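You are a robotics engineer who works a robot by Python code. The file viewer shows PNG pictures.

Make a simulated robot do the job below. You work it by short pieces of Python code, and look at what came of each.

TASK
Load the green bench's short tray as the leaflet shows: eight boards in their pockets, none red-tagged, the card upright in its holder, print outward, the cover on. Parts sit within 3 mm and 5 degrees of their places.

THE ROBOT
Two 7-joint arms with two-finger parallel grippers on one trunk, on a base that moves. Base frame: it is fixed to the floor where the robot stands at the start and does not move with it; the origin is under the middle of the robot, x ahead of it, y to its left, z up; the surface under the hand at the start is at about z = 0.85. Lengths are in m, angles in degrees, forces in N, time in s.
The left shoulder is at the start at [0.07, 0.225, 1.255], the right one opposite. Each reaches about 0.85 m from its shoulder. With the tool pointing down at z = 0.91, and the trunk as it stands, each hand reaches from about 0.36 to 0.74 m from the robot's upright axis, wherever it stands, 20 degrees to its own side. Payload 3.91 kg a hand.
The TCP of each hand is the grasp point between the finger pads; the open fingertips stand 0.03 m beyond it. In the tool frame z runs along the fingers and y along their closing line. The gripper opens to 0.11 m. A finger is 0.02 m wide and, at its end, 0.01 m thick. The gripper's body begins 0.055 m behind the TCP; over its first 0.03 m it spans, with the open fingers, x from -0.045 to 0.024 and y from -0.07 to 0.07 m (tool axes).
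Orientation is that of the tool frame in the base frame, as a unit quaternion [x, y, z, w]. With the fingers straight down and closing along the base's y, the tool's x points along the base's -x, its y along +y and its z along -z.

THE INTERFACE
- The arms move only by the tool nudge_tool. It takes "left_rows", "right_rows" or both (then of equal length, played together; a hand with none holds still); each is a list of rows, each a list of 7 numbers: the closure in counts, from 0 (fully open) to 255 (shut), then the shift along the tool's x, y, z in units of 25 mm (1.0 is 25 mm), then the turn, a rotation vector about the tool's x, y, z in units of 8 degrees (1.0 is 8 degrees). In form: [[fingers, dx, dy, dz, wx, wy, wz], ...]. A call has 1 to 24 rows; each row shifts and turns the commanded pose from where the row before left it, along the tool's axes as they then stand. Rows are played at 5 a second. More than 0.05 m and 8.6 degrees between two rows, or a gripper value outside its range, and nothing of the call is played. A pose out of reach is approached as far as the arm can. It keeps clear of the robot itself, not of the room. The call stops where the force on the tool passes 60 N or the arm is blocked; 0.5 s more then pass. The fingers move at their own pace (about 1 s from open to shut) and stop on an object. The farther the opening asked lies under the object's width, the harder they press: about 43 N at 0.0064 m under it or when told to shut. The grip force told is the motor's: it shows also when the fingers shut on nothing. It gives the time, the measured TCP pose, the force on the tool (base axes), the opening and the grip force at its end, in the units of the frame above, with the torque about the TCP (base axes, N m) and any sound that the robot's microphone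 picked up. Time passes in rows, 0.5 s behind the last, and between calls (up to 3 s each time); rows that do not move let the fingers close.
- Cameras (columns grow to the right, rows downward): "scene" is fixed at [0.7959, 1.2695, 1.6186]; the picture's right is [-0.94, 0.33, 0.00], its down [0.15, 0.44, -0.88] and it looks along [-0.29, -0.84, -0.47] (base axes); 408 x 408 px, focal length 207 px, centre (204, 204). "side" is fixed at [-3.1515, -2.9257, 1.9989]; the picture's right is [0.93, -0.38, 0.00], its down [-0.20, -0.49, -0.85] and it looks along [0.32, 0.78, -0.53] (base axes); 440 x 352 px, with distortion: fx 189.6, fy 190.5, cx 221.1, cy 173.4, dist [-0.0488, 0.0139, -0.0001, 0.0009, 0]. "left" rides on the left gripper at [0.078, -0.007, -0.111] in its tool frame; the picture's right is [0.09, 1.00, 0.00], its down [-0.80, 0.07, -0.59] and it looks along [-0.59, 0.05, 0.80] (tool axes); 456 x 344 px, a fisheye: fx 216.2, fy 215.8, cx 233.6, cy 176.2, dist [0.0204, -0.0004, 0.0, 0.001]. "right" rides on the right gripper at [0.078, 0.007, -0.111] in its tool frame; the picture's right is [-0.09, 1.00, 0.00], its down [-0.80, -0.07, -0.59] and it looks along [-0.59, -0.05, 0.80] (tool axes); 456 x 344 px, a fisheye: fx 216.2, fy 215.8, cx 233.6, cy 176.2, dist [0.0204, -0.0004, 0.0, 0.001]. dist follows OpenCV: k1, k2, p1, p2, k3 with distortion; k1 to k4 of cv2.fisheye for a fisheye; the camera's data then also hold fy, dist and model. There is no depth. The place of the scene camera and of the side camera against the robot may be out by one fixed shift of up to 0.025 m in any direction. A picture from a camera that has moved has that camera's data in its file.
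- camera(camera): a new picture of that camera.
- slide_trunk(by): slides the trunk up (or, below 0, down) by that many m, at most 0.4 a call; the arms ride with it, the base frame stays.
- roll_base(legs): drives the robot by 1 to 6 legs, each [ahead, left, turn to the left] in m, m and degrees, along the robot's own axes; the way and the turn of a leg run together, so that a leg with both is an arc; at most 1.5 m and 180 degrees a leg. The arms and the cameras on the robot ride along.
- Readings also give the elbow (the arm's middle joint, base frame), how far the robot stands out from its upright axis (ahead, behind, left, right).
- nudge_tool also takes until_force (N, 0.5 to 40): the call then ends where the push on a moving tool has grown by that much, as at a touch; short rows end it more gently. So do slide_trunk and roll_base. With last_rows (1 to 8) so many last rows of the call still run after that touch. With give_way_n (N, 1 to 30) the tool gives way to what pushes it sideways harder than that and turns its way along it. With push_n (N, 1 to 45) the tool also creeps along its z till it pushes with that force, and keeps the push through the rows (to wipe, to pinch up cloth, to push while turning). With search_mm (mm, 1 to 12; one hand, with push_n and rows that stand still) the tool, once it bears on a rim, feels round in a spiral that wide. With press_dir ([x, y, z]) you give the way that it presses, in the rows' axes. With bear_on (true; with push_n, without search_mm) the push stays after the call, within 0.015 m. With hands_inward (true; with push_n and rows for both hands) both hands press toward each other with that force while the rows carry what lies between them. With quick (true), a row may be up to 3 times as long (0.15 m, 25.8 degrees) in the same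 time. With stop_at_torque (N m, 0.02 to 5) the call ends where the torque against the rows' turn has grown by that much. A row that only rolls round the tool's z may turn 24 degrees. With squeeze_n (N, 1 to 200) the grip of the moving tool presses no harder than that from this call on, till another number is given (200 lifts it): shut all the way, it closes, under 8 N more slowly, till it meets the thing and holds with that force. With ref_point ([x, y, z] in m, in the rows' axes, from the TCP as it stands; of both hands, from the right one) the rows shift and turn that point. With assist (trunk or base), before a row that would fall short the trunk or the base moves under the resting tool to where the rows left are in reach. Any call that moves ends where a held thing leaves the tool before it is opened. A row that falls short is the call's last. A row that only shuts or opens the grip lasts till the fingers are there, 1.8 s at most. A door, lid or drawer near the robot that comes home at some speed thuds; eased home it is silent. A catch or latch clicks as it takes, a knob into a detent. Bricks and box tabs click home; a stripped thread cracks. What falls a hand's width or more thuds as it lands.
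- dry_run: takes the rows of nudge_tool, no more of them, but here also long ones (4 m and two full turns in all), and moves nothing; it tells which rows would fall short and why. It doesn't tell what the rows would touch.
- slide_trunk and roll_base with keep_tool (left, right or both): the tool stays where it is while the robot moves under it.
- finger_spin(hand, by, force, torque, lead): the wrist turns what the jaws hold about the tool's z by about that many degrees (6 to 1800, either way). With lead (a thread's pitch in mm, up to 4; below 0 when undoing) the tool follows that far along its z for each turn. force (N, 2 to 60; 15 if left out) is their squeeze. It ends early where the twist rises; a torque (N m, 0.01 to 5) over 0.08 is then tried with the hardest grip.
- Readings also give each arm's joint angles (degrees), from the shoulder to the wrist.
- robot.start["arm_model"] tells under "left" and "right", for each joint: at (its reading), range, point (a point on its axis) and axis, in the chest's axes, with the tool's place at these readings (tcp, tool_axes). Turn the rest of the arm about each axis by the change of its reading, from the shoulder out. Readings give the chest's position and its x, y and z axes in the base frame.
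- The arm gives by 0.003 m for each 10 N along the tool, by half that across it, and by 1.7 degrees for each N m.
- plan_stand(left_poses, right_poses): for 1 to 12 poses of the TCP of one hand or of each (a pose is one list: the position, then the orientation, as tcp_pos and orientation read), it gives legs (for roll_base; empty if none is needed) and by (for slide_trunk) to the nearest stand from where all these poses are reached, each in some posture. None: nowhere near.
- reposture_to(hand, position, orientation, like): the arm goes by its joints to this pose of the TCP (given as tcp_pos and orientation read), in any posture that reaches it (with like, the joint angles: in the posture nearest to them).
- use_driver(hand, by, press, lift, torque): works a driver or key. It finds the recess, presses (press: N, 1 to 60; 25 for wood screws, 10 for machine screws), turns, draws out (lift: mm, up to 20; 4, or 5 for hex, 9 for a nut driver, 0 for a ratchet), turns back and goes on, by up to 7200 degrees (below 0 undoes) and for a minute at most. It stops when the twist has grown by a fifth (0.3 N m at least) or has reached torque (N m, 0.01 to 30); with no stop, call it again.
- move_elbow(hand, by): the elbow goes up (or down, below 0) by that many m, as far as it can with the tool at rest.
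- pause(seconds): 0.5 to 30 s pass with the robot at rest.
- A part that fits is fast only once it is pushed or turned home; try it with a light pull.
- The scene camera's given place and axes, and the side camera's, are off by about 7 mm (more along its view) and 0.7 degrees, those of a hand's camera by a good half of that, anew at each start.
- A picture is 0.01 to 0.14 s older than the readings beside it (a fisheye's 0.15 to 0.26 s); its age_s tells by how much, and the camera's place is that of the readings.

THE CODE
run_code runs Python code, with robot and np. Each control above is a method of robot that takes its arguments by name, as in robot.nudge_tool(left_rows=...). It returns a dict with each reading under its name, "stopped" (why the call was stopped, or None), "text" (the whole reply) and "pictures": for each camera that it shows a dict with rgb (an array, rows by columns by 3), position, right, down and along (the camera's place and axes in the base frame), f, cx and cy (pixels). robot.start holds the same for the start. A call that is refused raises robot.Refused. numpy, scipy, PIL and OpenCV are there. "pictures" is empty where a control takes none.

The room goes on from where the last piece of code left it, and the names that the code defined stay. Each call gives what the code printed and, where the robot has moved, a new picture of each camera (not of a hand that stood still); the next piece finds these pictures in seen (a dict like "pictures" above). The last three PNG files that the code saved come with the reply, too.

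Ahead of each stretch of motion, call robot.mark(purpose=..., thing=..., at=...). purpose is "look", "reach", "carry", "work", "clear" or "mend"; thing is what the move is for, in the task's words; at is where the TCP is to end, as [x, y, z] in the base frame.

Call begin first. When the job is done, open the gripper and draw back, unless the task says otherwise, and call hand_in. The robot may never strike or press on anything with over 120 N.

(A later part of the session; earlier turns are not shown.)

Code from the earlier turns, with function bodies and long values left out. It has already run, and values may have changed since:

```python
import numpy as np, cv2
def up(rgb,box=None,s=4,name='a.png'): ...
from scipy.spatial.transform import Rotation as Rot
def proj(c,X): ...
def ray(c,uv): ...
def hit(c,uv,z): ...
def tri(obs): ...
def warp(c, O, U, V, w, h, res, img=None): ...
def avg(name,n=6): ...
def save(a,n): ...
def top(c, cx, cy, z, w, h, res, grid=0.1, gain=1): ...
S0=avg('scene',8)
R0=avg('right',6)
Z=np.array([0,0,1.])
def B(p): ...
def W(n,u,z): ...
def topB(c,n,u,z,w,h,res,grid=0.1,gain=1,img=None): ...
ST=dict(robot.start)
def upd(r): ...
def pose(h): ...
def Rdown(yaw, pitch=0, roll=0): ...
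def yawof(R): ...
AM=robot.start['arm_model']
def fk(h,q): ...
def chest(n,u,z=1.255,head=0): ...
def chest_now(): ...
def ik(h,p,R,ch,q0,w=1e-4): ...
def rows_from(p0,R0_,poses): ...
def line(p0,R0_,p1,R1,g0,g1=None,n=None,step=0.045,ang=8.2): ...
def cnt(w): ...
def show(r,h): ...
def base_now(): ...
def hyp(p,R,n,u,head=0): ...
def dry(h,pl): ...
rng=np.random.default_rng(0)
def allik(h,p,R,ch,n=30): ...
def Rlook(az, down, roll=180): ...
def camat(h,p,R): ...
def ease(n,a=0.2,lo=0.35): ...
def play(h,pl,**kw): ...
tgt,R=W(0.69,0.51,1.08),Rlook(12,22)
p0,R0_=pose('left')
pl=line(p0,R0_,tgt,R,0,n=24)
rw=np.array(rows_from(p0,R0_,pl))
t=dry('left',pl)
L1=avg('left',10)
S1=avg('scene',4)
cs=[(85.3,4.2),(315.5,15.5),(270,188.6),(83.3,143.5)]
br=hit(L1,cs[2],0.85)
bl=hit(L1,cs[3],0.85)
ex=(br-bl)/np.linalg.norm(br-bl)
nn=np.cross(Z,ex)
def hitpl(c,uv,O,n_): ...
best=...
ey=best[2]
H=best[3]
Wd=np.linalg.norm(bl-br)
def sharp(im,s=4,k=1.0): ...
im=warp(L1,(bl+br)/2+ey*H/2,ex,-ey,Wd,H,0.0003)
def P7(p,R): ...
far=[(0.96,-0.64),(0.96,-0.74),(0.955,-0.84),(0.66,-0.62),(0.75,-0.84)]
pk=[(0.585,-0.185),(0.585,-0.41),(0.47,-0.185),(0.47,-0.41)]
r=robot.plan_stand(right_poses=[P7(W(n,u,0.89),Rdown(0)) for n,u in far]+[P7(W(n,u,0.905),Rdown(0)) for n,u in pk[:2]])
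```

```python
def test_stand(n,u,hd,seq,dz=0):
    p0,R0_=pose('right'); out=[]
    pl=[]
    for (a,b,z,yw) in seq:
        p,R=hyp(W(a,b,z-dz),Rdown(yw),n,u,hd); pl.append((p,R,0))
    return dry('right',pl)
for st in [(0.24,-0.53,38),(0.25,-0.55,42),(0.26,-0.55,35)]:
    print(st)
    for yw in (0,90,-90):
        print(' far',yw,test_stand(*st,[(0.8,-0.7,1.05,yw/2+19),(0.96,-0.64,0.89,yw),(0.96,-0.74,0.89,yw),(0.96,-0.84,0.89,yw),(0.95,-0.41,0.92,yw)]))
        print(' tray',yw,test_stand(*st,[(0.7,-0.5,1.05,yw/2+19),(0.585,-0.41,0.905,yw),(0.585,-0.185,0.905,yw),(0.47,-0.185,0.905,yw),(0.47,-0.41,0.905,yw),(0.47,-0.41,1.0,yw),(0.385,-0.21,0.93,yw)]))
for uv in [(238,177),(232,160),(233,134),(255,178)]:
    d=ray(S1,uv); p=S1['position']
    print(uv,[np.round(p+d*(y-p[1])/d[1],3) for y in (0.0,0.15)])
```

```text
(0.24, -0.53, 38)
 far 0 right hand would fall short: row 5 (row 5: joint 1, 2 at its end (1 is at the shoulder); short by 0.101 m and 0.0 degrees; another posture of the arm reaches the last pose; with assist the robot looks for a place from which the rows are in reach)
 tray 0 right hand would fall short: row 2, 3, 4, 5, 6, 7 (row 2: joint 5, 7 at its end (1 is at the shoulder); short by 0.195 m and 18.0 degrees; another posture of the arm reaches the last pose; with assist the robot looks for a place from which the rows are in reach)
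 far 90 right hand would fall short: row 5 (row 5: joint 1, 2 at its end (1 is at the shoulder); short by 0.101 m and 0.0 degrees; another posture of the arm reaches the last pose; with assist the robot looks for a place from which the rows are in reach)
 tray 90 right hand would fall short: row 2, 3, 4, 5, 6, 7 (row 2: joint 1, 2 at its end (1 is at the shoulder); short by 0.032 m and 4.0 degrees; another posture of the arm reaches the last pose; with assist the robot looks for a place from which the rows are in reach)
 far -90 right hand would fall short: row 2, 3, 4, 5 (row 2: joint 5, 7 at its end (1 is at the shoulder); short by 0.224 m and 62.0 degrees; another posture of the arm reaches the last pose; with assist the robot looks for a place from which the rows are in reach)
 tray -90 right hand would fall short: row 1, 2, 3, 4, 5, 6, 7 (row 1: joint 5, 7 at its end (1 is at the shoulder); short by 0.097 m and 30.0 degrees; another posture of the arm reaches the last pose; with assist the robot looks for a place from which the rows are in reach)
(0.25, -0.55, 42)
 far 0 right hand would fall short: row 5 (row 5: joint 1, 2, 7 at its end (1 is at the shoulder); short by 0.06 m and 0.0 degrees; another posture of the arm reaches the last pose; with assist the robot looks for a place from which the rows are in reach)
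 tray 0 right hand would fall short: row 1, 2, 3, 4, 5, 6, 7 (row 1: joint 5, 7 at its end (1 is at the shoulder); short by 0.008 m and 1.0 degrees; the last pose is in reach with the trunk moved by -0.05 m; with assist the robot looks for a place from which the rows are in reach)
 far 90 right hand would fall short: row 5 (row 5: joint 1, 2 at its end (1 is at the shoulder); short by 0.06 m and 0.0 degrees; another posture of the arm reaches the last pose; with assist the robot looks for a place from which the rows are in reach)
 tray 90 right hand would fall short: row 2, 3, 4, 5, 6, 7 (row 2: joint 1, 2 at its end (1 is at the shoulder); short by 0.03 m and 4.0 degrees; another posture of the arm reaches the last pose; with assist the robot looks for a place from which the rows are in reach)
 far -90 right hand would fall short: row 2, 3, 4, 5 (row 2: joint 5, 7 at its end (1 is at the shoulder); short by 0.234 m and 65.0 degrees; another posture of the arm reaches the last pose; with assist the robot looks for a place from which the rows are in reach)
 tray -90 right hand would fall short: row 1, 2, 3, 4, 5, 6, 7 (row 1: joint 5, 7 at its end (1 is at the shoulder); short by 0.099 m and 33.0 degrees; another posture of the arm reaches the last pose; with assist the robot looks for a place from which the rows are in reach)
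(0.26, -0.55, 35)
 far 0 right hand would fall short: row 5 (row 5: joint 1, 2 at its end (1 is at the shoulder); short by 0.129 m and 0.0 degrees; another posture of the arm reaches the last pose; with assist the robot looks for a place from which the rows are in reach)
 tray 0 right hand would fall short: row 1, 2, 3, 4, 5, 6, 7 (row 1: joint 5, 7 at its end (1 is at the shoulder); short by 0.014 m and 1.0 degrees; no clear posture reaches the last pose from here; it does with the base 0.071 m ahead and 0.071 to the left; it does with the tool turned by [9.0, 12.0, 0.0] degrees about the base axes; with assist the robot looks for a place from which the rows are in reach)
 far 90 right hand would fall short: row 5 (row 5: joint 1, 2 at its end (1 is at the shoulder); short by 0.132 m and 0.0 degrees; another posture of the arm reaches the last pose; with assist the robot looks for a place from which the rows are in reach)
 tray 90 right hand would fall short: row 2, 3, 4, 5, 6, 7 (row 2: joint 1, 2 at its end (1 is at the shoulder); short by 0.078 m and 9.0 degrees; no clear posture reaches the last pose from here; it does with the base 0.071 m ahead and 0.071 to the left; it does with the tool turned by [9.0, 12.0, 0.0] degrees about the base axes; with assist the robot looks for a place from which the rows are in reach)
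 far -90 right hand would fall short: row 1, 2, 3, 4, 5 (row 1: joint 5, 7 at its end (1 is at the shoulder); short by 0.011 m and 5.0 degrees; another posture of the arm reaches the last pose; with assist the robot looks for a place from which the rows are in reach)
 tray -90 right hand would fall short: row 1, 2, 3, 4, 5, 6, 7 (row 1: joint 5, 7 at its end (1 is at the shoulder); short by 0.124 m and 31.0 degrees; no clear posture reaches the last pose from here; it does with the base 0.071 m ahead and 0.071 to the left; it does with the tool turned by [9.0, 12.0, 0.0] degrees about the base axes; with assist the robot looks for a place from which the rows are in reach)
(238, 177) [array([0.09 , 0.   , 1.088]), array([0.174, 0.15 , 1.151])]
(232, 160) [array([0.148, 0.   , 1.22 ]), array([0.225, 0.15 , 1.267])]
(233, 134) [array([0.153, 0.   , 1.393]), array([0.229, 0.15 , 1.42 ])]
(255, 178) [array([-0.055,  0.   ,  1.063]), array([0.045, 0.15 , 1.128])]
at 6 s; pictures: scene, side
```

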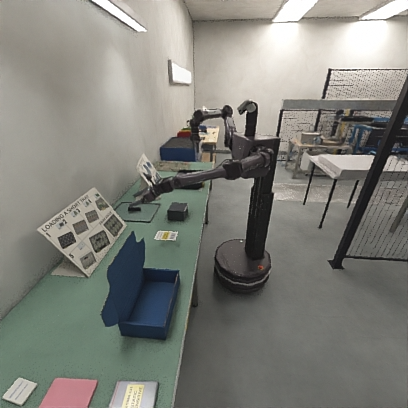

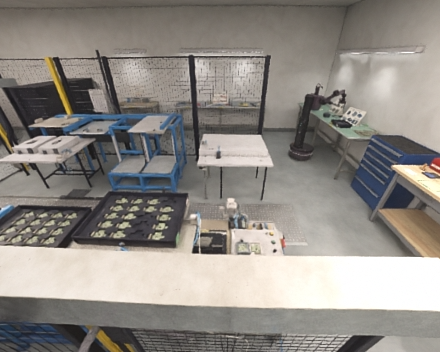

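```python
def zero_model(h):
    m=AM[h]; R=np.eye(3); t=np.zeros(3); pts=[];axs=[]
    for i in range(7):
        p=np.array(m['point'][i]); ax=np.array(m['axis'][i]); ax=ax/np.linalg.norm(ax)
        pts.append(R@p+t); axs.append(R@ax)
        Ri=Rot.from_rotvec(ax*np.radians(-m['at'][i])).as_matrix()
        t=t+R@(p-Ri@p); R=R@Ri
    return np.array(pts),np.array(axs),R@np.array(m['tcp'])+t,R@np.array(m['tool_axes']).T
ZM={h:zero_model(h) for h in('left','right')}
for h in ZM:
    for x in ZM[h]: print(np.round(x,3))
import scipy; print(scipy.__version__)
```

```text
[[ 0.067  0.157  0.   ]
 [ 0.067  0.227 -0.   ]
 [ 0.067  0.227 -0.09 ]
 [ 0.088  0.227 -0.3  ]
 [ 0.068  0.226 -0.585]
 [ 0.069  0.226 -0.66 ]
 [ 0.069  0.226 -0.715]]
[[ 0.    -1.     0.002]
 [ 1.     0.     0.002]
 [-0.002  0.002  1.   ]
 [ 0.    -1.     0.002]
 [ 1.     0.     0.002]
 [ 0.    -1.     0.002]
 [-0.002  0.002  1.   ]]
[ 0.069  0.226 -0.85 ]
[[-1.    -0.     0.002]
 [-0.     1.    -0.002]
 [-0.002 -0.002 -1.   ]]
[[ 0.067 -0.153  0.001]
 [ 0.067 -0.223  0.001]
 [ 0.067 -0.223 -0.089]
 [ 0.088 -0.223 -0.299]
 [ 0.068 -0.224 -0.584]
 [ 0.069 -0.224 -0.659]
 [ 0.069 -0.224 -0.714]]
[[ 0.    -1.     0.002]
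 [-1.     0.    -0.002]
 [ 0.002 -0.002 -1.   ]
 [-0.    -1.     0.002]
 [-1.    -0.    -0.002]
 [ 0.    -1.     0.002]
 [ 0.002 -0.002 -1.   ]]
[ 0.069 -0.224 -0.849]
[[-1.     0.     0.002]
 [ 0.     1.    -0.002]
 [-0.002 -0.002 -1.   ]]
1.16.1
at 6 s; pictures: none, as the robot has not moved
```

```python
def rv2m(ax,a):
    K=np.array([[0,-ax[2],ax[1]],[ax[2],0,-ax[0]],[-ax[1],ax[0],0]]); return np.eye(3)+np.sin(a)*K+(1-np.cos(a))*K@K
def fkz(h,q):
    pts,axs,tcp,TR=ZM[h]; R=np.eye(3); t=np.zeros(3); P_=[];A_=[]
    for i in range(7):
        P_.append(R@pts[i]+t); A_.append(R@axs[i]); Ri=rv2m(axs[i],np.radians(q[i]))
        t=t+R@(pts[i]-Ri@pts[i]); R=R@Ri
    p=R@tcp+t; P_=np.array(P_);A_=np.array(A_)
    J=np.r_[np.cross(A_,p-P_).T,A_.T]
    return p,R@TR,P_,J
def ik2(h,p,R,ch,q0,free7=False,it=60,cen=0.3):
    cp,cR=ch; pl=cR.T@(p-cp); Rl=cR.T@R.as_matrix(); rg=np.array(AM[h]['range'],float)
    if free7: rg[6]=[-1000,1000]
    mid=rg.mean(1); hw=(rg[:,1]-rg[:,0])/2; q=np.array(q0,float)
    for k in range(it):
        a,b,P_,J=fkz(h,q); e=np.r_[pl-a,0.25*Rot.from_matrix(Rl@b.T).as_rotvec()]; J=J.copy(); J[3:]*=0.25
        Jp=J.T@np.linalg.inv(J@J.T+1e-4*np.eye(6)); dq=Jp@e
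        if k<it-8 and cen:
            s=(q-mid)/hw; g=-cen*s**5*0.5; dq=dq+(np.eye(7)-np.linalg.pinv(J)@J)@g
        m=np.abs(dq).max()
        if m>0.3: dq*=0.3/m
        q=np.clip(q+np.degrees(dq),rg[:,0],rg[:,1])
    a,b,P_,J=fkz(h,q); e=np.r_[pl-a,0.25*Rot.from_matrix(Rl@b.T).as_rotvec()]
    return q,np.linalg.norm(e),P_
def fam(h,p,R,ch,n=25):
    rg=np.array(AM[h]['range'],float); out=[]
    for i in range(n):
        q,e,P_=ik2(h,p,R,ch,rng.uniform(rg[:,0],rg[:,1]),True,it=100)
        if e<0.002:
            q[6]=(q[6]+180)%360-180
            if not any(np.abs(q-o[1])[:6].max()<25 for o in out):
                out.append((round(np.min(np.minimum(q-rg[:,0],rg[:,1]-q)[:6])),np.round(q),np.round(P_[3],2)))
    out.sort(key=lambda x:-x[0]); return out
ch=chest(0.24,-0.53,1.255,38)
for nm,p in [('farR',W(0.96,-0.84,0.89)),('farL',W(0.96,-0.64,0.89)),('nearB',W(0.66,-0.62,0.89)),('pFR',W(0.585,-0.41,0.905)),('pFL',W(0.585,-0.185,0.905)),('pNR',W(0.47,-0.41,0.905)),('pNL',W(0.47,-0.185,0.905)),('pFRup',W(0.585,-0.41,1.0)),('card',W(0.95,-0.41,0.92)),('hold',W(0.385,-0.21,0.93))]:
    print(nm)
    for o in fam('right',p,Rdown(0),ch): print('   ',*o)
```

```text
farR
    16 [  89.   39.  120.   45.   68.   20. -140.] [ 0.29 -0.43 -0.01]
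    14 [  26.   33.   58.   58.  -37. -101.   12.] [ 0.18 -0.4  -0.21]
    14 [  23.   31.   50.   63.   -1. -101.  -18.] [ 0.18 -0.39 -0.22]
    14 [  27.   34.   37.   55.   46. -101.  -56.] [ 0.19 -0.4  -0.21]
    11 [ 76.  74. -97.  42. -73.  13.  98.] [ 0.17 -0.51 -0.03]
    7 [-59. 119.  -8.  60. -26.  42. 141.] [ 0.2  -0.49  0.06]
farL
    16 [  90.   11.  115.   58.   68.   14. -124.] [ 0.36 -0.3  -0.  ]
    11 [  28.   17.   35.   71.  -13. -104.   12.] [ 0.21 -0.32 -0.24]
    10 [  28.   22.   19.   68.   37. -105.  -26.] [ 0.21 -0.34 -0.23]
    9 [ 80.  61. -96.  55. -75.   5. 123.] [ 0.23 -0.48 -0.03]
    1 [-65. 135.   8.  69. -32.  35. 159.] [ 0.27 -0.43  0.07]
nearB
    12 [ 18.  90. -44. 132. -71. -17. 167.] [ 0.09 -0.52 -0.01]
    12 [ 45.  90. -70. 132. -71. -17. 167.] [ 0.09 -0.52 -0.01]
    11 [-31. 107.  -3. 133. -54. -11. 172.] [ 0.13 -0.51  0.06]
    5 [ 116.  -16.  142.  134.   40.   -8. -155.] [ 0.34 -0.15  0.12]
    3 [ -28.    8.   12.  135.   35. -112.   -1.] [-0.06 -0.27 -0.27]
pFR
    15 [  95.   36. -114.  122.  -69.   -7. -148.] [ 0.32 -0.38  0.02]
pFL
    14 [  93.   -4. -112.   70.  -70.   10. -157.] [ 0.37 -0.19  0.01]
    5 [  27.  -12.  -40.   80.   26. -110.   54.] [ 0.21 -0.15 -0.25]
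pNR
    14 [  97.   16. -117.  130.  -66.  -10. -121.] [ 0.36 -0.29  0.03]
    0 [  -5.   20.  -52.  133.   20. -115.   74.] [ 0.05 -0.31 -0.29]
pNL
    10 [  93.  -13. -111.   77.  -69.    8. -141.] [ 0.36 -0.14  0.01]
    4 [  20.  -14.  -52.   86.   23. -111.   70.] [ 0.18 -0.13 -0.26]
pFRup
    14 [ 115.   36. -115.  130.  -70.   10. -142.] [ 0.3  -0.39  0.1 ]
card
    13 [  48.    9.   -3.   51.   44. -102.  -10.] [ 0.3  -0.27 -0.18]
    13 [  48.    9.   20.   50.  -47. -102.   65.] [ 0.3  -0.28 -0.18]
    13 [  43.    8.    9.   58.    1. -102.   25.] [ 0.28 -0.27 -0.2 ]
    10 [ 90.   0. 118.  33.  74.  23. -89.] [ 0.37 -0.24 -0.01]
    9 [  89.   23. -115.   32.  -75.   21.  139.] [ 0.35 -0.33 -0.01]
hold
    4 [  99.  -19. -109.   87.  -68.   10. -125.] [ 0.34 -0.11  0.04]
at 6 s; pictures: none, as the robot has not moved
```

```python
def chk(st,a,b,z,yw,dz=0):
    t=test_stand(*st,[(a,b,z,yw)],dz)
    return 'ok' if 'every row' in t else ('alt' if 'another posture' in t else ('trunk' if 'trunk moved' in t else 'NO'))
for st in [(0.24,-0.53,38),(0.22,-0.55,42),(0.22,-0.58,40),(0.21,-0.56,46)]:
    print(st)
    for nm,(a,b,z) in dict(farR=(0.975,-0.85,0.89),farL=(0.975,-0.63,0.89),pFR=(0.585,-0.41,0.905),pFL=(0.585,-0.185,0.905),pNR=(0.46,-0.41,0.905),pNRup=(0.46,-0.41,0.98),pNL=(0.46,-0.185,0.905),card=(0.95,-0.41,0.92),hold=(0.385,-0.21,0.93)).items():
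        q,e,_=ik2('right',W(a,b,z),Rdown(0),chest(st[0],st[1],1.255,st[2]),[90,40,-105,90,-70,5,150],True)
        print('  ',nm,[chk(st,a,b,z,yw) for yw in (0,90,180,270)],np.round(q),round(e,3))
```

```text
(0.24, -0.53, 38)
   farR ['ok', 'ok', 'ok', 'alt'] [  78.   67. -105.   30.  -72.   20.   94.] 0.0
   farL ['ok', 'ok', 'ok', 'alt'] [  84.   56. -104.   49.  -73.   10.  123.] 0.0
   pFR ['alt', 'alt', 'alt', 'alt'] [  95.   36. -114.  122.  -70.   -7.  212.] 0.0
   pFL ['alt', 'alt', 'alt', 'alt'] [  93.   -4. -112.   70.  -70.   10.  203.] 0.0
   pNR ['trunk', 'alt', 'alt', 'alt'] [  98.   13. -116.  130.  -66.  -10.  241.] 0.0
   pNRup ['alt', 'alt', 'alt', 'alt'] [ 113.   15. -110.  138.  -64.    5.  248.] 0.0
   pNL ['trunk', 'alt', 'alt', 'alt'] [  93.  -14. -111.   78.  -70.    8.  220.] 0.0
   card ['alt', 'alt', 'alt', 'alt'] [  89.   23. -116.   32.  -75.   21.  140.] 0.0
   hold ['alt', 'alt', 'alt', 'alt'] [  99.  -19. -109.   87.  -68.   10.  235.] 0.0
(0.22, -0.55, 42)
   farR ['ok', 'ok', 'ok', 'alt'] [  79.   66. -114.   23.  -70.   29.   96.] 0.0
   farL ['ok', 'ok', 'ok', 'alt'] [  83.   56. -104.   42.  -73.   12.  121.] 0.0
   pFR ['alt', 'alt', 'alt', 'alt'] [  94.   40. -113.  120.  -70.   -7.  210.] 0.0
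   pFL ['alt', 'alt', 'alt', 'alt'] [  92.   -0. -112.   66.  -70.   11.  200.] 0.0
   pNR ['alt', 'alt', 'alt', 'alt'] [  97.   19. -116.  129.  -67.   -9.  238.] 0.0
   pNRup ['alt', 'alt', 'alt', 'alt'] [ 113.   21. -112.  136.  -65.    6.  244.] 0.0
   pNL ['trunk', 'alt', 'alt', 'alt'] [  93.  -10. -111.   75.  -69.    9.  218.] 0.0
   card ['alt', 'alt', 'alt', 'alt'] [  89.   21. -130.   25.  -70.   35.  142.] 0.0
   hold ['alt', 'alt', 'alt', 'alt'] [  99.  -15. -110.   86.  -68.   11.  233.] 0.0
(0.22, -0.58, 40)
   farR ['ok', 'ok', 'ok', 'alt'] [  80.   63. -109.   27.  -72.   22.   98.] 0.0
   farL ['alt', 'alt', 'alt', 'alt'] [  84.   47. -107.   37.  -73.   14.  122.] 0.0
   pFR ['alt', 'alt', 'alt', 'alt'] [  95.   32. -114.  113.  -69.   -3.  210.] 0.0
   pFL ['trunk', 'alt', 'alt', 'alt'] [  90.  -11. -112.   50.  -72.   14.  193.] 0.0
   pNR ['alt', 'alt', 'alt', 'alt'] [  98.   13. -115.  122.  -66.   -6.  235.] 0.0
   pNRup ['alt', 'alt', 'alt', 'alt'] [ 113.   15. -112.  128.  -64.    8.  241.] 0.0
   pNL ['trunk', 'alt', 'alt', 'trunk'] [  91.  -18. -111.   61.  -72.   11.  211.] 0.0
   card ['alt', 'alt', 'alt', 'alt'] [  88.   10. -147.   19.  -55.   56.  159.] 0.037
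   hold ['trunk', 'alt', 'alt', 'trunk'] [  97.  -21. -110.   74.  -70.   13.  226.] 0.0
(0.21, -0.56, 46)
   farR ['ok', 'ok', 'ok', 'alt'] [  77.   68. -117.   22.  -68.   34.   97.] 0.0
   farL ['ok', 'ok', 'ok', 'alt'] [  82.   60. -104.   41.  -73.   13.  120.] 0.0
   pFR ['alt', 'ok', 'ok', 'alt'] [  94.   46. -113.  120.  -71.   -8.  209.] 0.0
   pFL ['alt', 'alt', 'alt', 'alt'] [  92.    5. -113.   67.  -70.   11.  200.] 0.0
   pNR ['alt', 'alt', 'alt', 'alt'] [  96.   25. -116.  130.  -68.  -10.  238.] 0.0
   pNRup ['alt', 'alt', 'alt', 'alt'] [ 112.   26. -113.  137.  -67.    5.  244.] 0.0
   pNL ['alt', 'alt', 'alt', 'alt'] [  94.   -5. -112.   77.  -69.    9.  219.] 0.0
   card ['alt', 'alt', 'alt', 'alt'] [  89.   26. -129.   24.  -70.   35.  141.] 0.0
   hold ['alt', 'alt', 'alt', 'alt'] [ 100.  -10. -111.   87.  -67.   11.  234.] 0.0
at 6 s; pictures: scene, side
```

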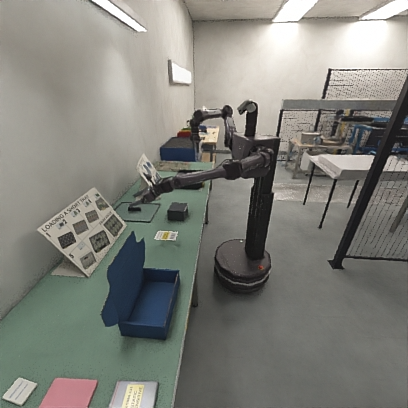

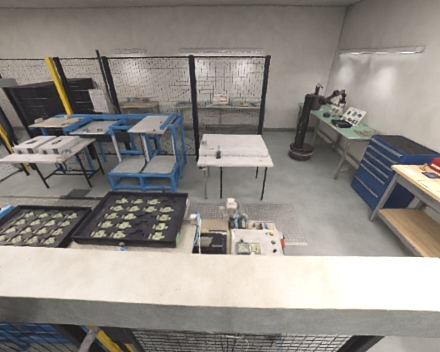

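```python
p0,R0_=pose('left')
tgt=np.array([0.33,0.45,1.12]); R=Rdown(24.4-150)
pl=line(p0,R0_,tgt,R,0); print(len(pl))
t=dry('left',pl); print(t)
def leg_to(n,u,hd):
    bp,bR=base_now(); d=bR.inv().apply(W(n,u,0)-bp); th=np.radians((hd-24.4)-ST['robot x, y, heading'][2])
    if abs(th)<1e-6: return [float(d[0]),float(d[1]),0.]
    M=np.array([[np.sin(th),-(1-np.cos(th))],[1-np.cos(th),np.sin(th)]])/th
    v=np.linalg.solve(M,d[:2]); return [float(v[0]),float(v[1]),float(np.degrees(th))]
if 'every row' in t:
    robot.mark(purpose='clear',thing='leaflet',at=list(tgt))
    r=play('left',pl)
    lg=leg_to(0.22,-0.545,44); print(lg)
    hR=Rot.from_euler('z',44-24.4,degrees=True)
    robot.mark(purpose='reach',thing='boards',at=list(W(0.22,-0.545,0)+hR.apply(pose('right')[0])))
    r=upd(robot.roll_base(legs=[lg])); print(r['text'])
    print(B(base_now()[0])); show(r,'right')
```

```text
15
left hand would fall short: row 12, 13, 14, 15 (row 12: joint 3, 5 at its end (1 is at the shoulder); short by 0.034 m and 5.0 degrees; another posture of the arm reaches the last pose; with assist the robot looks for a place from which the rows are in reach)
at 6 s; pictures: scene, side
```

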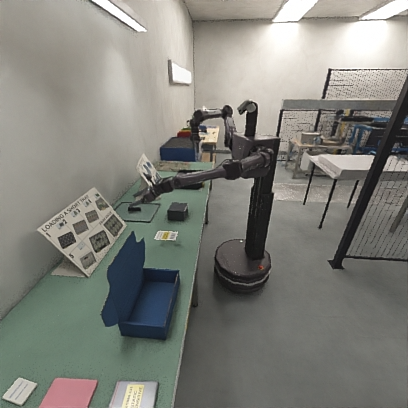

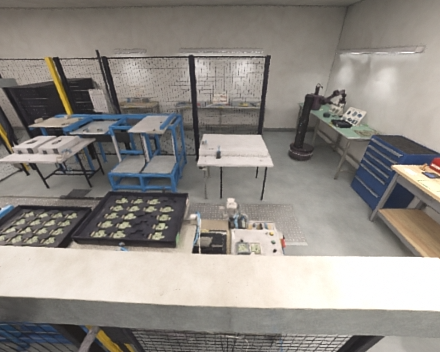

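```python
p0,R0_=pose('left')
for tgt in ([0.33,0.45,1.12],[0.36,0.42,1.05],[0.36,0.42,1.12],[0.36,0.42,1.2],[0.40,0.40,1.08]):
    for by,pt in ((-150,0),(-180,-15),(-180,-30)):
        R=Rdown(24.4+by,pt); tg=np.array(tgt)
        q,e,_=ik2('left',tg,R,chest_now(),ST['left_joint angles'])
        print(tgt,by,pt,np.round(q),round(e,3),dry('left',line(p0,R0_,tg,R,0))[:130])
```

```text
[0.33, 0.45, 1.12] -150 0 [111.  91. -69. 116. -84.  17. -41.] 0.284 left hand would fall short: row 12, 13, 14, 15 (row 12: joint 3, 5 at its end (1 is at the shoulder); short by 0.034 m and 5.0 deg
[0.33, 0.45, 1.12] -180 -15 [ 40. 128. -35. 129. -64.  23. -65.] 0.0 every row is in reach
[0.33, 0.45, 1.12] -180 -30 [ 70. 129. -57. 136. -62.  13. -71.] 0.0 every row is in reach
[0.36, 0.42, 1.05] -150 0 [108.  88. -93. 116. -84.   7. -33.] 0.118 left hand would fall short: row 12, 13, 14 (row 12: joint 3, 5 at its end (1 is at the shoulder); short by 0.007 m and 1.0 degrees
[0.36, 0.42, 1.05] -180 -15 [ 54. 106. -49. 128. -75.   4. -63.] 0.0 every row is in reach
[0.36, 0.42, 1.05] -180 -30 [ 75. 118. -74. 136. -59.  -4. -69.] 0.0 every row is in reach
[0.36, 0.42, 1.12] -150 0 [ 151.   83. -123.  114.  -84.   17.  -34.] 0.186 left hand would fall short: row 12, 13, 14 (row 12: joint 3, 5 at its end (1 is at the shoulder); short by 0.031 m and 4.0 degrees
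[0.36, 0.42, 1.12] -180 -15 [ 30. 123. -23. 128. -66.  21. -58.] 0.0 left hand would fall short: row 11, 12, 13, 14 (row 11: joint 5 at its end (1 is at the shoulder); short by 0.007 m and 1.0 degree
[0.36, 0.42, 1.12] -180 -30 [ 64. 121. -50. 136. -63.   9. -63.] 0.0 every row is in reach
[0.36, 0.42, 1.2] -150 0 [ 170.   66. -147.  110.  -84.   32.  -38.] 0.135 left hand would fall short: row 11, 12, 13, 14 (row 11: joint 3, 5 at its end (1 is at the shoulder); short by 0.007 m and 1.0 deg
[0.36, 0.42, 1.2] -180 -15 [143.  88. -87. 120. -84.  20. -65.] 0.266 left hand would fall short: row 11, 12, 13, 14 (row 11: joint 1, 5 at its end (1 is at the shoulder); short by 0.011 m and 1.0 deg
[0.36, 0.42, 1.2] -180 -30 [ 52. 128. -28. 132. -64.  24. -58.] 0.0 every row is in reach
[0.4, 0.4, 1.08] -150 0 [ 149.   73. -141.  111.  -84.   16.  -30.] 0.047 left hand would fall short: row 12, 13 (row 12: joint 3, 5 at its end (1 is at the shoulder); short by 0.003 m and 0.0 degrees; an
[0.4, 0.4, 1.08] -180 -15 [ 93.  91. -76. 121. -84.   1. -59.] 0.051 left hand would fall short: row 12, 13 (row 12: joint 3, 5 at its end (1 is at the shoulder); short by 0.011 m and 1.0 degrees; an
[0.4, 0.4, 1.08] -180 -30 [ 75. 106. -65. 133. -69.  -4. -62.] 0.0 every row is in reach
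at 6 s; pictures: scene, side
```

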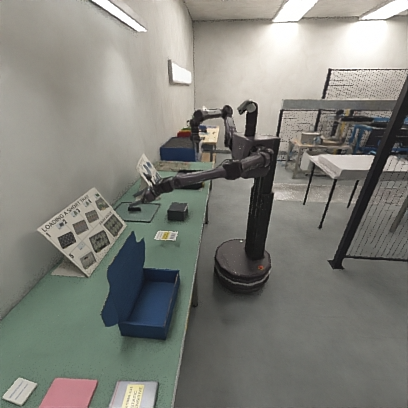

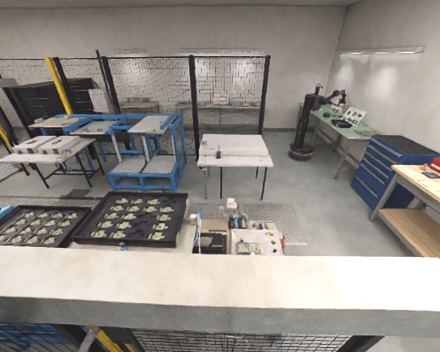

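```python
p0,R0_=pose('left')
tgt=np.array([0.50,0.38,1.08]); R=Rdown(24.4-165,-10)
pl=line(p0,R0_,tgt,R,0); print(len(pl))
q,e,_=ik2('left',tgt,R,chest_now(),ST['left_joint angles']); print(np.round(q),e)
t=dry('left',pl); print(t)
if 'every row' in t:
    robot.mark(purpose='clear',thing='leaflet',at=list(tgt))
    r=play('left',pl)
    L2=avg('left',3)
    lg=leg_to(0.22,-0.545,44); print(lg)
    hR=Rot.from_euler('z',44-24.4,degrees=True)
    robot.mark(purpose='reach',thing='boards',at=list(W(0.22,-0.545,0)+hR.apply(pose('right')[0])))
    r=upd(robot.roll_base(legs=[lg])); print(r['text'])
    print(B(base_now()[0])); show(r,'right')
```

```text
10
[ 124.   65. -118.   99.  -84.    7.  -43.] 0.0003582839343343294
every row is in reach
left t 8.9 B [0.2956 0.5506 1.0782] yaw -140.45 z [ 0.141   0.1091 -0.984 ] w 0.1102 gf 0.0 F [0.8, -0.4, 0.3] q [126.7, 65.2, -120.9, 100.4, -83.1, 7.4, -42.3] stop None
[-0.12285635959740285, -0.5802469573506367, 19.6]
time: 12.2
left_tcp_pos: [0.3191, -0.0561, 1.0778]
left_orientation: [0.951, 0.297, 0.085, -0.027]
left_wrist_force: [-0.1, 0.2, 0.1]
left_moment: [0.04, -0.01, -0.01]
left_width: 0.1102
left_grasp_force: 0.0
left_joint angles: [126.6, 65.1, -120.9, 100.2, -83.0, 7.4, -42.4]
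left_elbow: [-0.0108, -0.0552, 1.3314]
right_tcp_pos: [0.4169, -0.8494, 1.1944]
right_orientation: [-0.171, 0.985, 0.001, -0.002]
right_wrist_force: [0.2, -1.1, 0.0]
right_moment: [0.06, -0.02, 0.01]
right_width: 0.11
right_grasp_force: 0.0
right_joint angles: [17.6, 131.2, -0.8, 121.3, -83.9, 43.5, 116.8]
right_elbow: [0.1545, -0.9923, 1.4465]
trunk travel left (down, up): [-0.75, 0.19]
robot x, y, heading: [-0.0207, -0.5784, 19.6]
stands out: [0.575, 0.265, 0.561, 0.534]
chest position: [-0.0195, -0.5793, 1.2545]
chest axes: [[0.9416, 0.3366, -0.0026], [-0.3366, 0.9416, 0.0025], [0.0033, -0.0014, 1.0]]
[ 0.2201 -0.5353  0.    ]
right t 12.2 B [ 0.7306 -0.6013  1.1944] yaw 44.10 z [-4.4e-03 -6.0e-04 -1.0e+00] w 0.11 gf 0.0 F [0.2, -1.1, 0.0] q [17.6, 131.2, -0.8, 121.3, -83.9, 43.5, 116.8] stop None
at 12 s; pictures: scene, right, left, side
```

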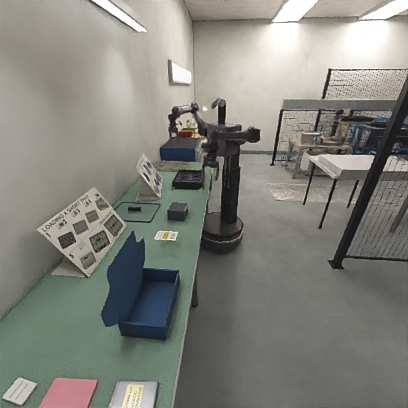

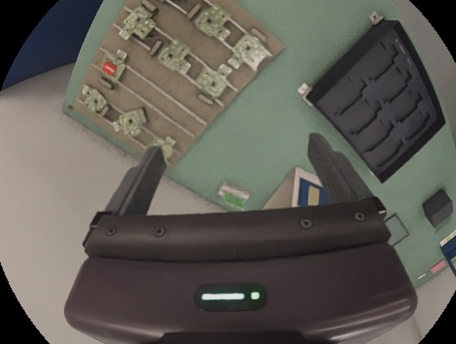

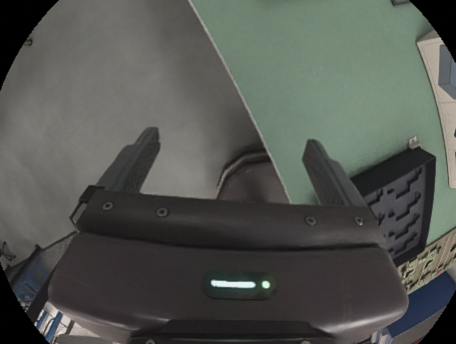

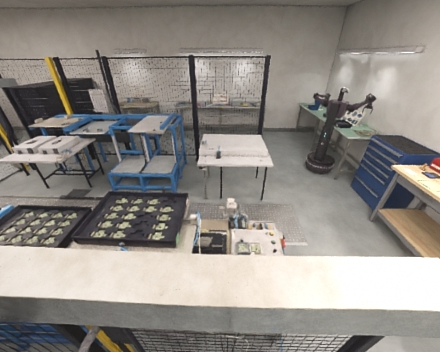

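```python
R1=avg('right',8); L3=avg('left',4)
save(sharp(topB(R1,0.81,-0.72,0.865,0.42,0.48,0.0004,0.05,1.2),4,0.8),'a.png')
save(topB(R1,0.7,-0.45,0.85,1.0,0.8,0.0008),'b.png')
up(R1['rgb'],(70,0,300,215),6,'c.png')
```

```text
at 12 s; pictures: a.png, b.png, c.png
```

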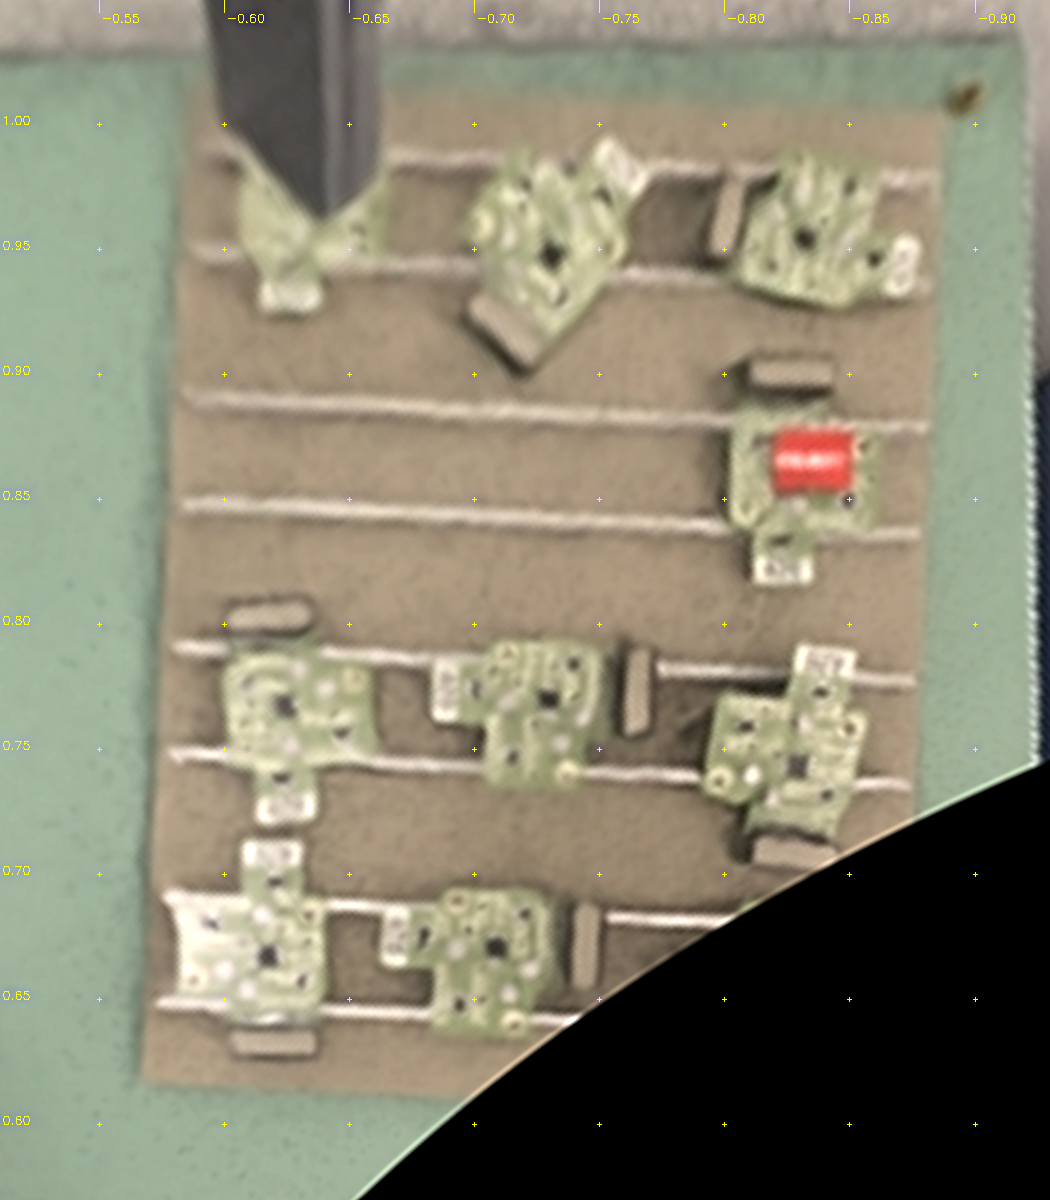

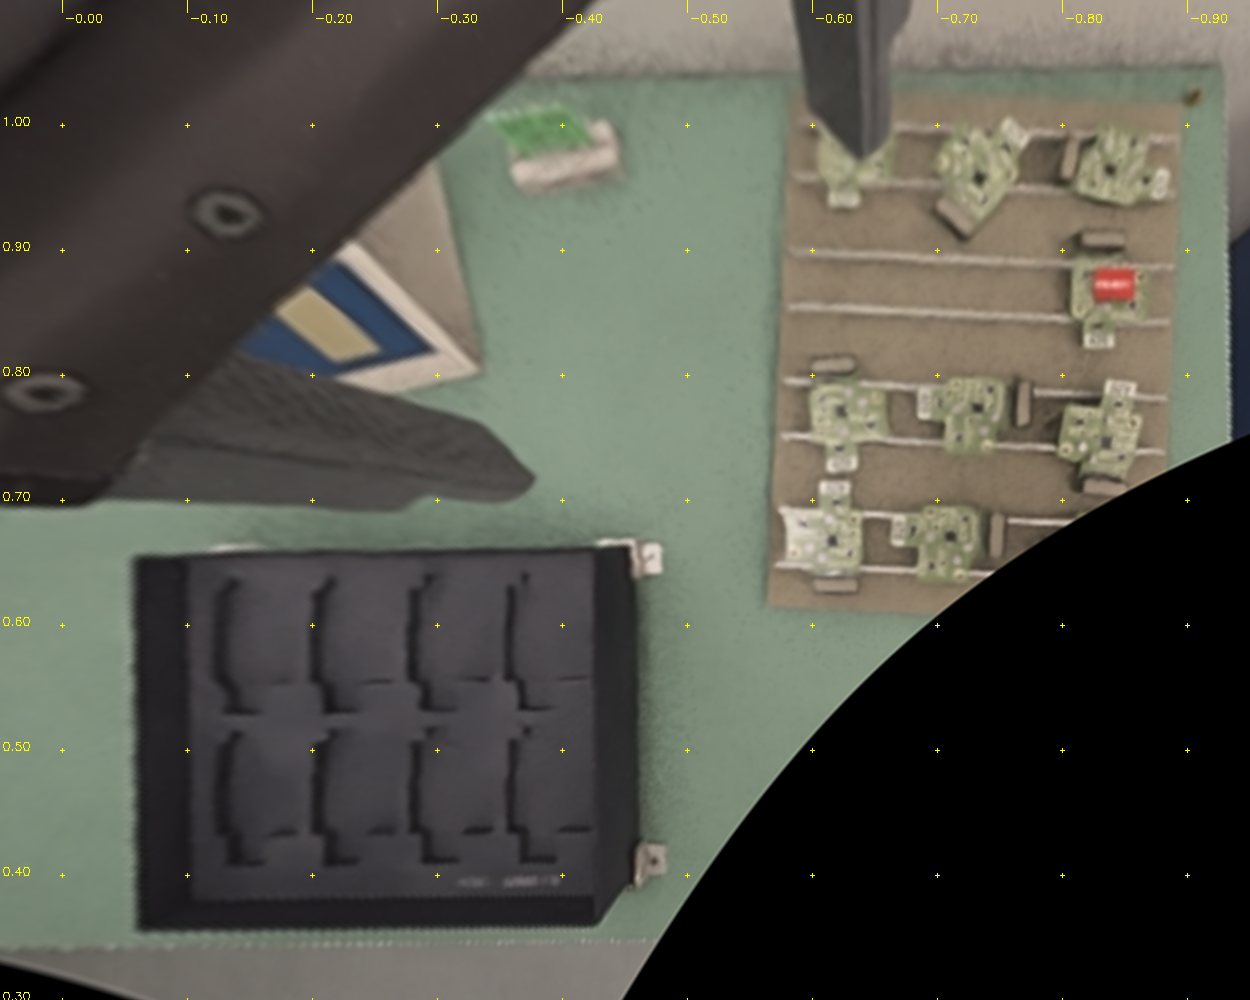

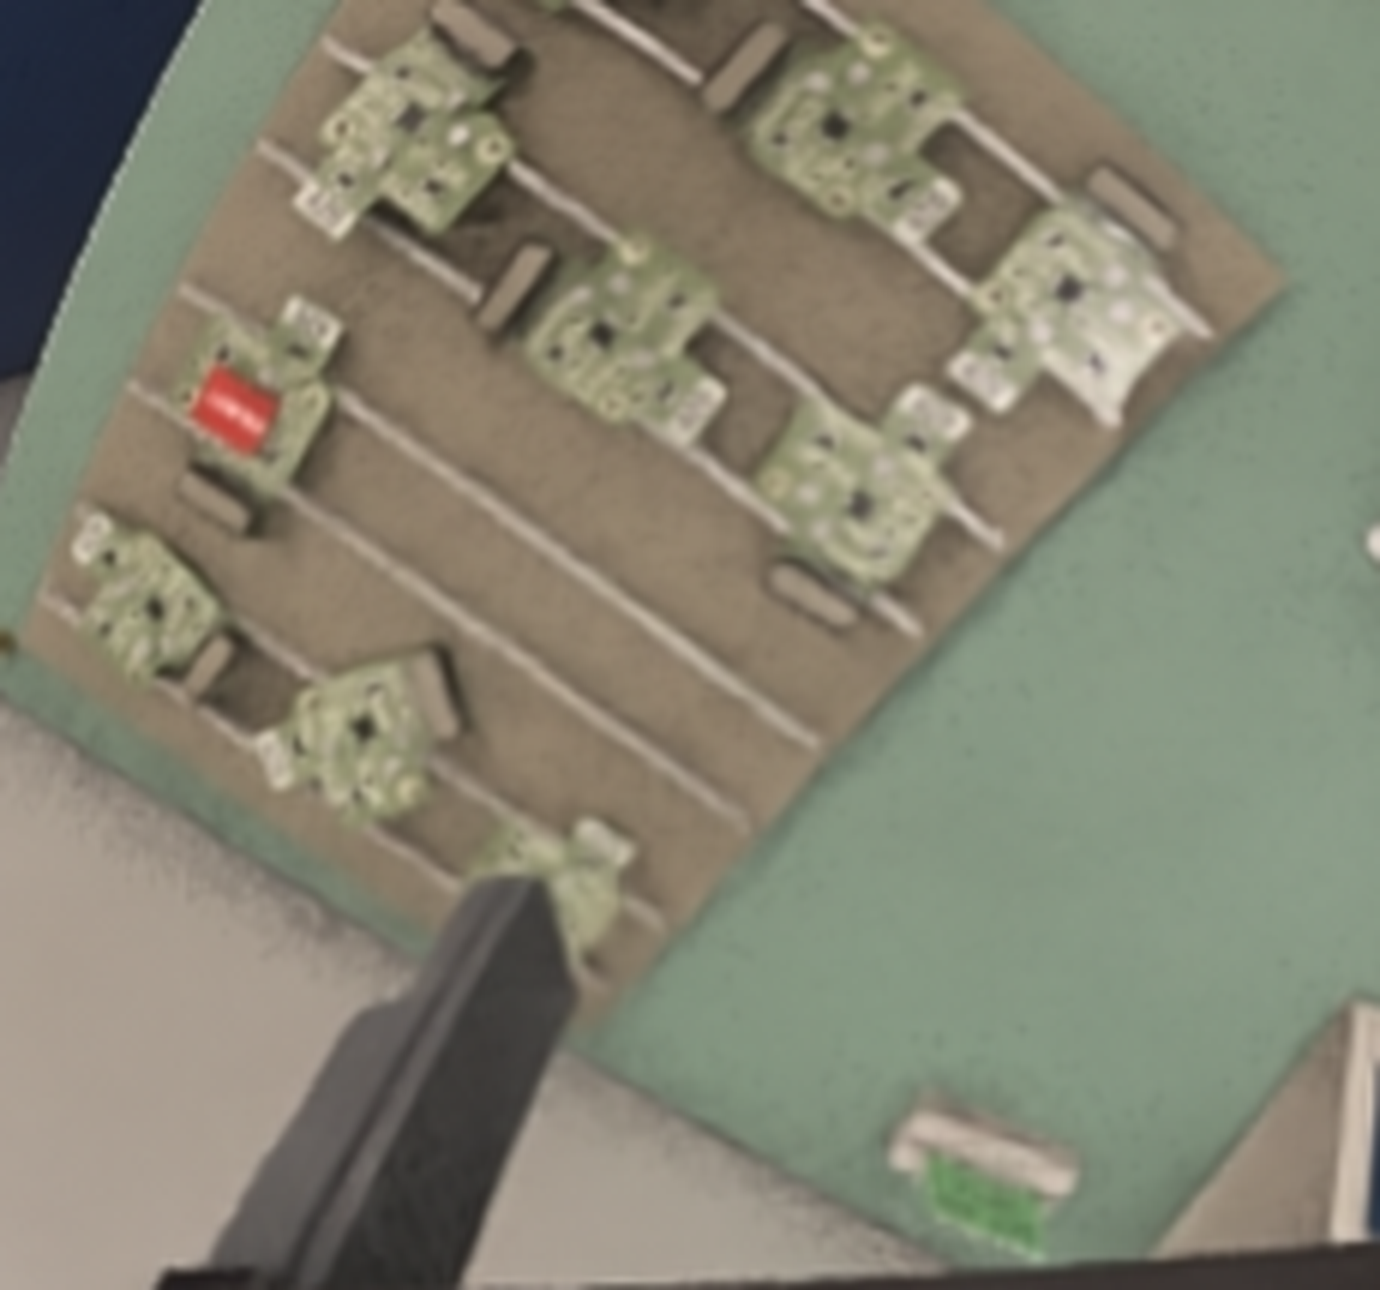

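```python
CON=dict(A=(0.635,-0.62,180),B=(0.672,-0.742,-90),C=(0.80,-0.617,0),D=(0.772,-0.762,-90),E=(0.71,-0.825,175),F=(1.0,-0.625,0),G=(0.915,-0.712,143),H=(0.958,-0.797,82))
def best(h,p,R,ch,seeds):
    out=[]
    rg=np.array(AM[h]['range'],float)
    for s in seeds:
        q,e,P_=ik2(h,p,R,ch,s,True,it=100)
        out.append((e>0.002,-round(np.min(np.minimum(q-rg[:,0],rg[:,1]-q)[:6])),list(np.round(q).astype(int).tolist())))
    return out
seeds=[[90,40,-105,90,-70,5,150],[20,110,-20,120,-60,10,150]]
for zc in (1.255,1.36):
    ch=chest(0.22,-0.535,zc,44); print('chest z',zc)
    for k,(a,b,ph) in CON.items():
        print(k,[best('right',W(a,b,z),Rdown(0),ch,seeds[:1]) for z in (0.90,0.99)])
    for k,(a,b) in dict(pFR=(0.63,-0.41),pFL=(0.63,-0.18),pNR=(0.515,-0.41),pNL=(0.515,-0.18),mid=(0.68,-0.52)).items():
        print(k,[best('right',W(a,b,z),Rdown(0),ch,seeds[:1]) for z in (0.91,0.99)])
save(sharp(topB(R0,0.81,-0.72,0.865,0.42,0.48,0.0004,0.05,1.2),4,0.8),'a.png')
up(R1['rgb'],(290,0,456,200),7,'b.png')
up(R0['rgb'],(100,5,305,190),7,'c.png')
```

```text
chest z 1.255
A [[(np.False_, -7, [39, 101, -68, 137, -63, -15, 169])], [(np.True_, 0, [23, 120, -38, 144, -61, 6, 177])]]
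B [[(np.False_, -14, [38, 122, -82, 130, -45, -3, 143])], [(np.False_, -7, [46, 134, -71, 137, -59, 9, 144])]]
C [[(np.False_, -10, [62, 88, -79, 103, -74, -5, 148])], [(np.True_, 0, [65, 91, -65, 108, -84, 0, 151])]]
D [[(np.False_, -33, [36, 113, -73, 109, -51, 7, 136])], [(np.False_, -22, [29, 125, -59, 115, -55, 18, 139])]]
E [[(np.False_, -22, [38, 125, -88, 117, -40, 7, 130])], [(np.False_, -11, [44, 136, -78, 122, -55, 15, 128])]]
F [[(np.False_, -10, [84, 52, -110, 29, -74, 20, 114])], [(np.False_, -1, [99, 55, -117, 36, -83, 19, 114])]]
G [[(np.False_, -10, [70, 84, -86, 70, -74, 3, 121])], [(np.True_, 0, [94, 86, -94, 72, -84, 0, 120])]]
H [[(np.False_, -9, [74, 79, -94, 45, -75, 11, 102])], [(np.True_, 0, [102, 82, -106, 47, -84, 4, 99])]]
pFR [[(np.False_, -12, [94, 51, -112, 119, -72, -6, 200])], [(np.False_, -9, [112, 51, -117, 125, -75, 7, 205])]]
pFL [[(np.False_, -14, [93, 7, -113, 67, -70, 12, 196])], [(np.False_, -14, [106, 7, -117, 74, -70, 23, 201])]]
pNR [[(np.False_, -13, [96, 35, -116, 131, -70, -10, 226])], [(np.False_, -6, [114, 36, -114, 138, -69, 6, 233])]]
pNL [[(np.False_, -16, [95, 0, -113, 79, -68, 9, 214])], [(np.False_, -17, [109, 0, -114, 85, -67, 21, 220])]]
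mid [[(np.False_, -7, [80, 77, -97, 124, -77, -11, 179])], [(np.True_, 0, [109, 79, -111, 130, -84, 2, 184])]]
chest z 1.36
A [[(np.False_, -21, [30, 88, -78, 123, -48, -25, 159])], [(np.False_, -8, [39, 99, -72, 136, -61, -17, 167])]]
B [[(np.False_, -27, [22, 104, -83, 117, -29, -10, 142])], [(np.False_, -16, [37, 119, -84, 128, -42, -5, 142])]]
C [[(np.False_, -26, [48, 80, -80, 93, -58, -8, 144])], [(np.False_, -13, [60, 88, -80, 102, -71, -5, 148])]]
D [[(np.False_, -44, [30, 98, -80, 98, -40, 1, 135])], [(np.False_, -34, [37, 111, -76, 108, -50, 5, 136])]]
E [[(np.False_, -39, [20, 107, -88, 105, -22, 2, 134])], [(np.False_, -24, [36, 123, -89, 116, -37, 6, 130])]]
F [[(np.False_, -12, [70, 41, -135, 17, -47, 45, 136])], [(np.False_, -12, [82, 51, -111, 27, -72, 22, 115])]]
G [[(np.False_, -24, [53, 74, -83, 59, -60, 6, 120])], [(np.False_, -12, [68, 83, -86, 69, -72, 4, 121])]]
H [[(np.False_, -25, [58, 65, -97, 28, -59, 24, 104])], [(np.False_, -12, [71, 77, -93, 43, -72, 12, 102])]]
pFR [[(np.False_, -17, [69, 49, -101, 105, -67, -20, 188])], [(np.False_, -13, [88, 50, -110, 116, -71, -10, 198])]]
pFL [[(np.False_, -14, [74, 3, -102, 50, -70, -4, 181])], [(np.False_, -14, [89, 6, -111, 64, -70, 8, 193])]]
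pNR [[(np.False_, -15, [69, 37, -108, 116, -69, -28, 210])], [(np.False_, -14, [90, 36, -115, 128, -70, -15, 223])]]
pNL [[(np.False_, -14, [74, -2, -105, 64, -70, -8, 200])], [(np.False_, -15, [90, -1, -112, 76, -69, 5, 212])]]
mid [[(np.False_, -20, [54, 71, -87, 111, -64, -21, 169])], [(np.False_, -10, [73, 76, -95, 121, -74, -14, 177])]]
at 12 s; pictures: a.png, b.png, c.png
```

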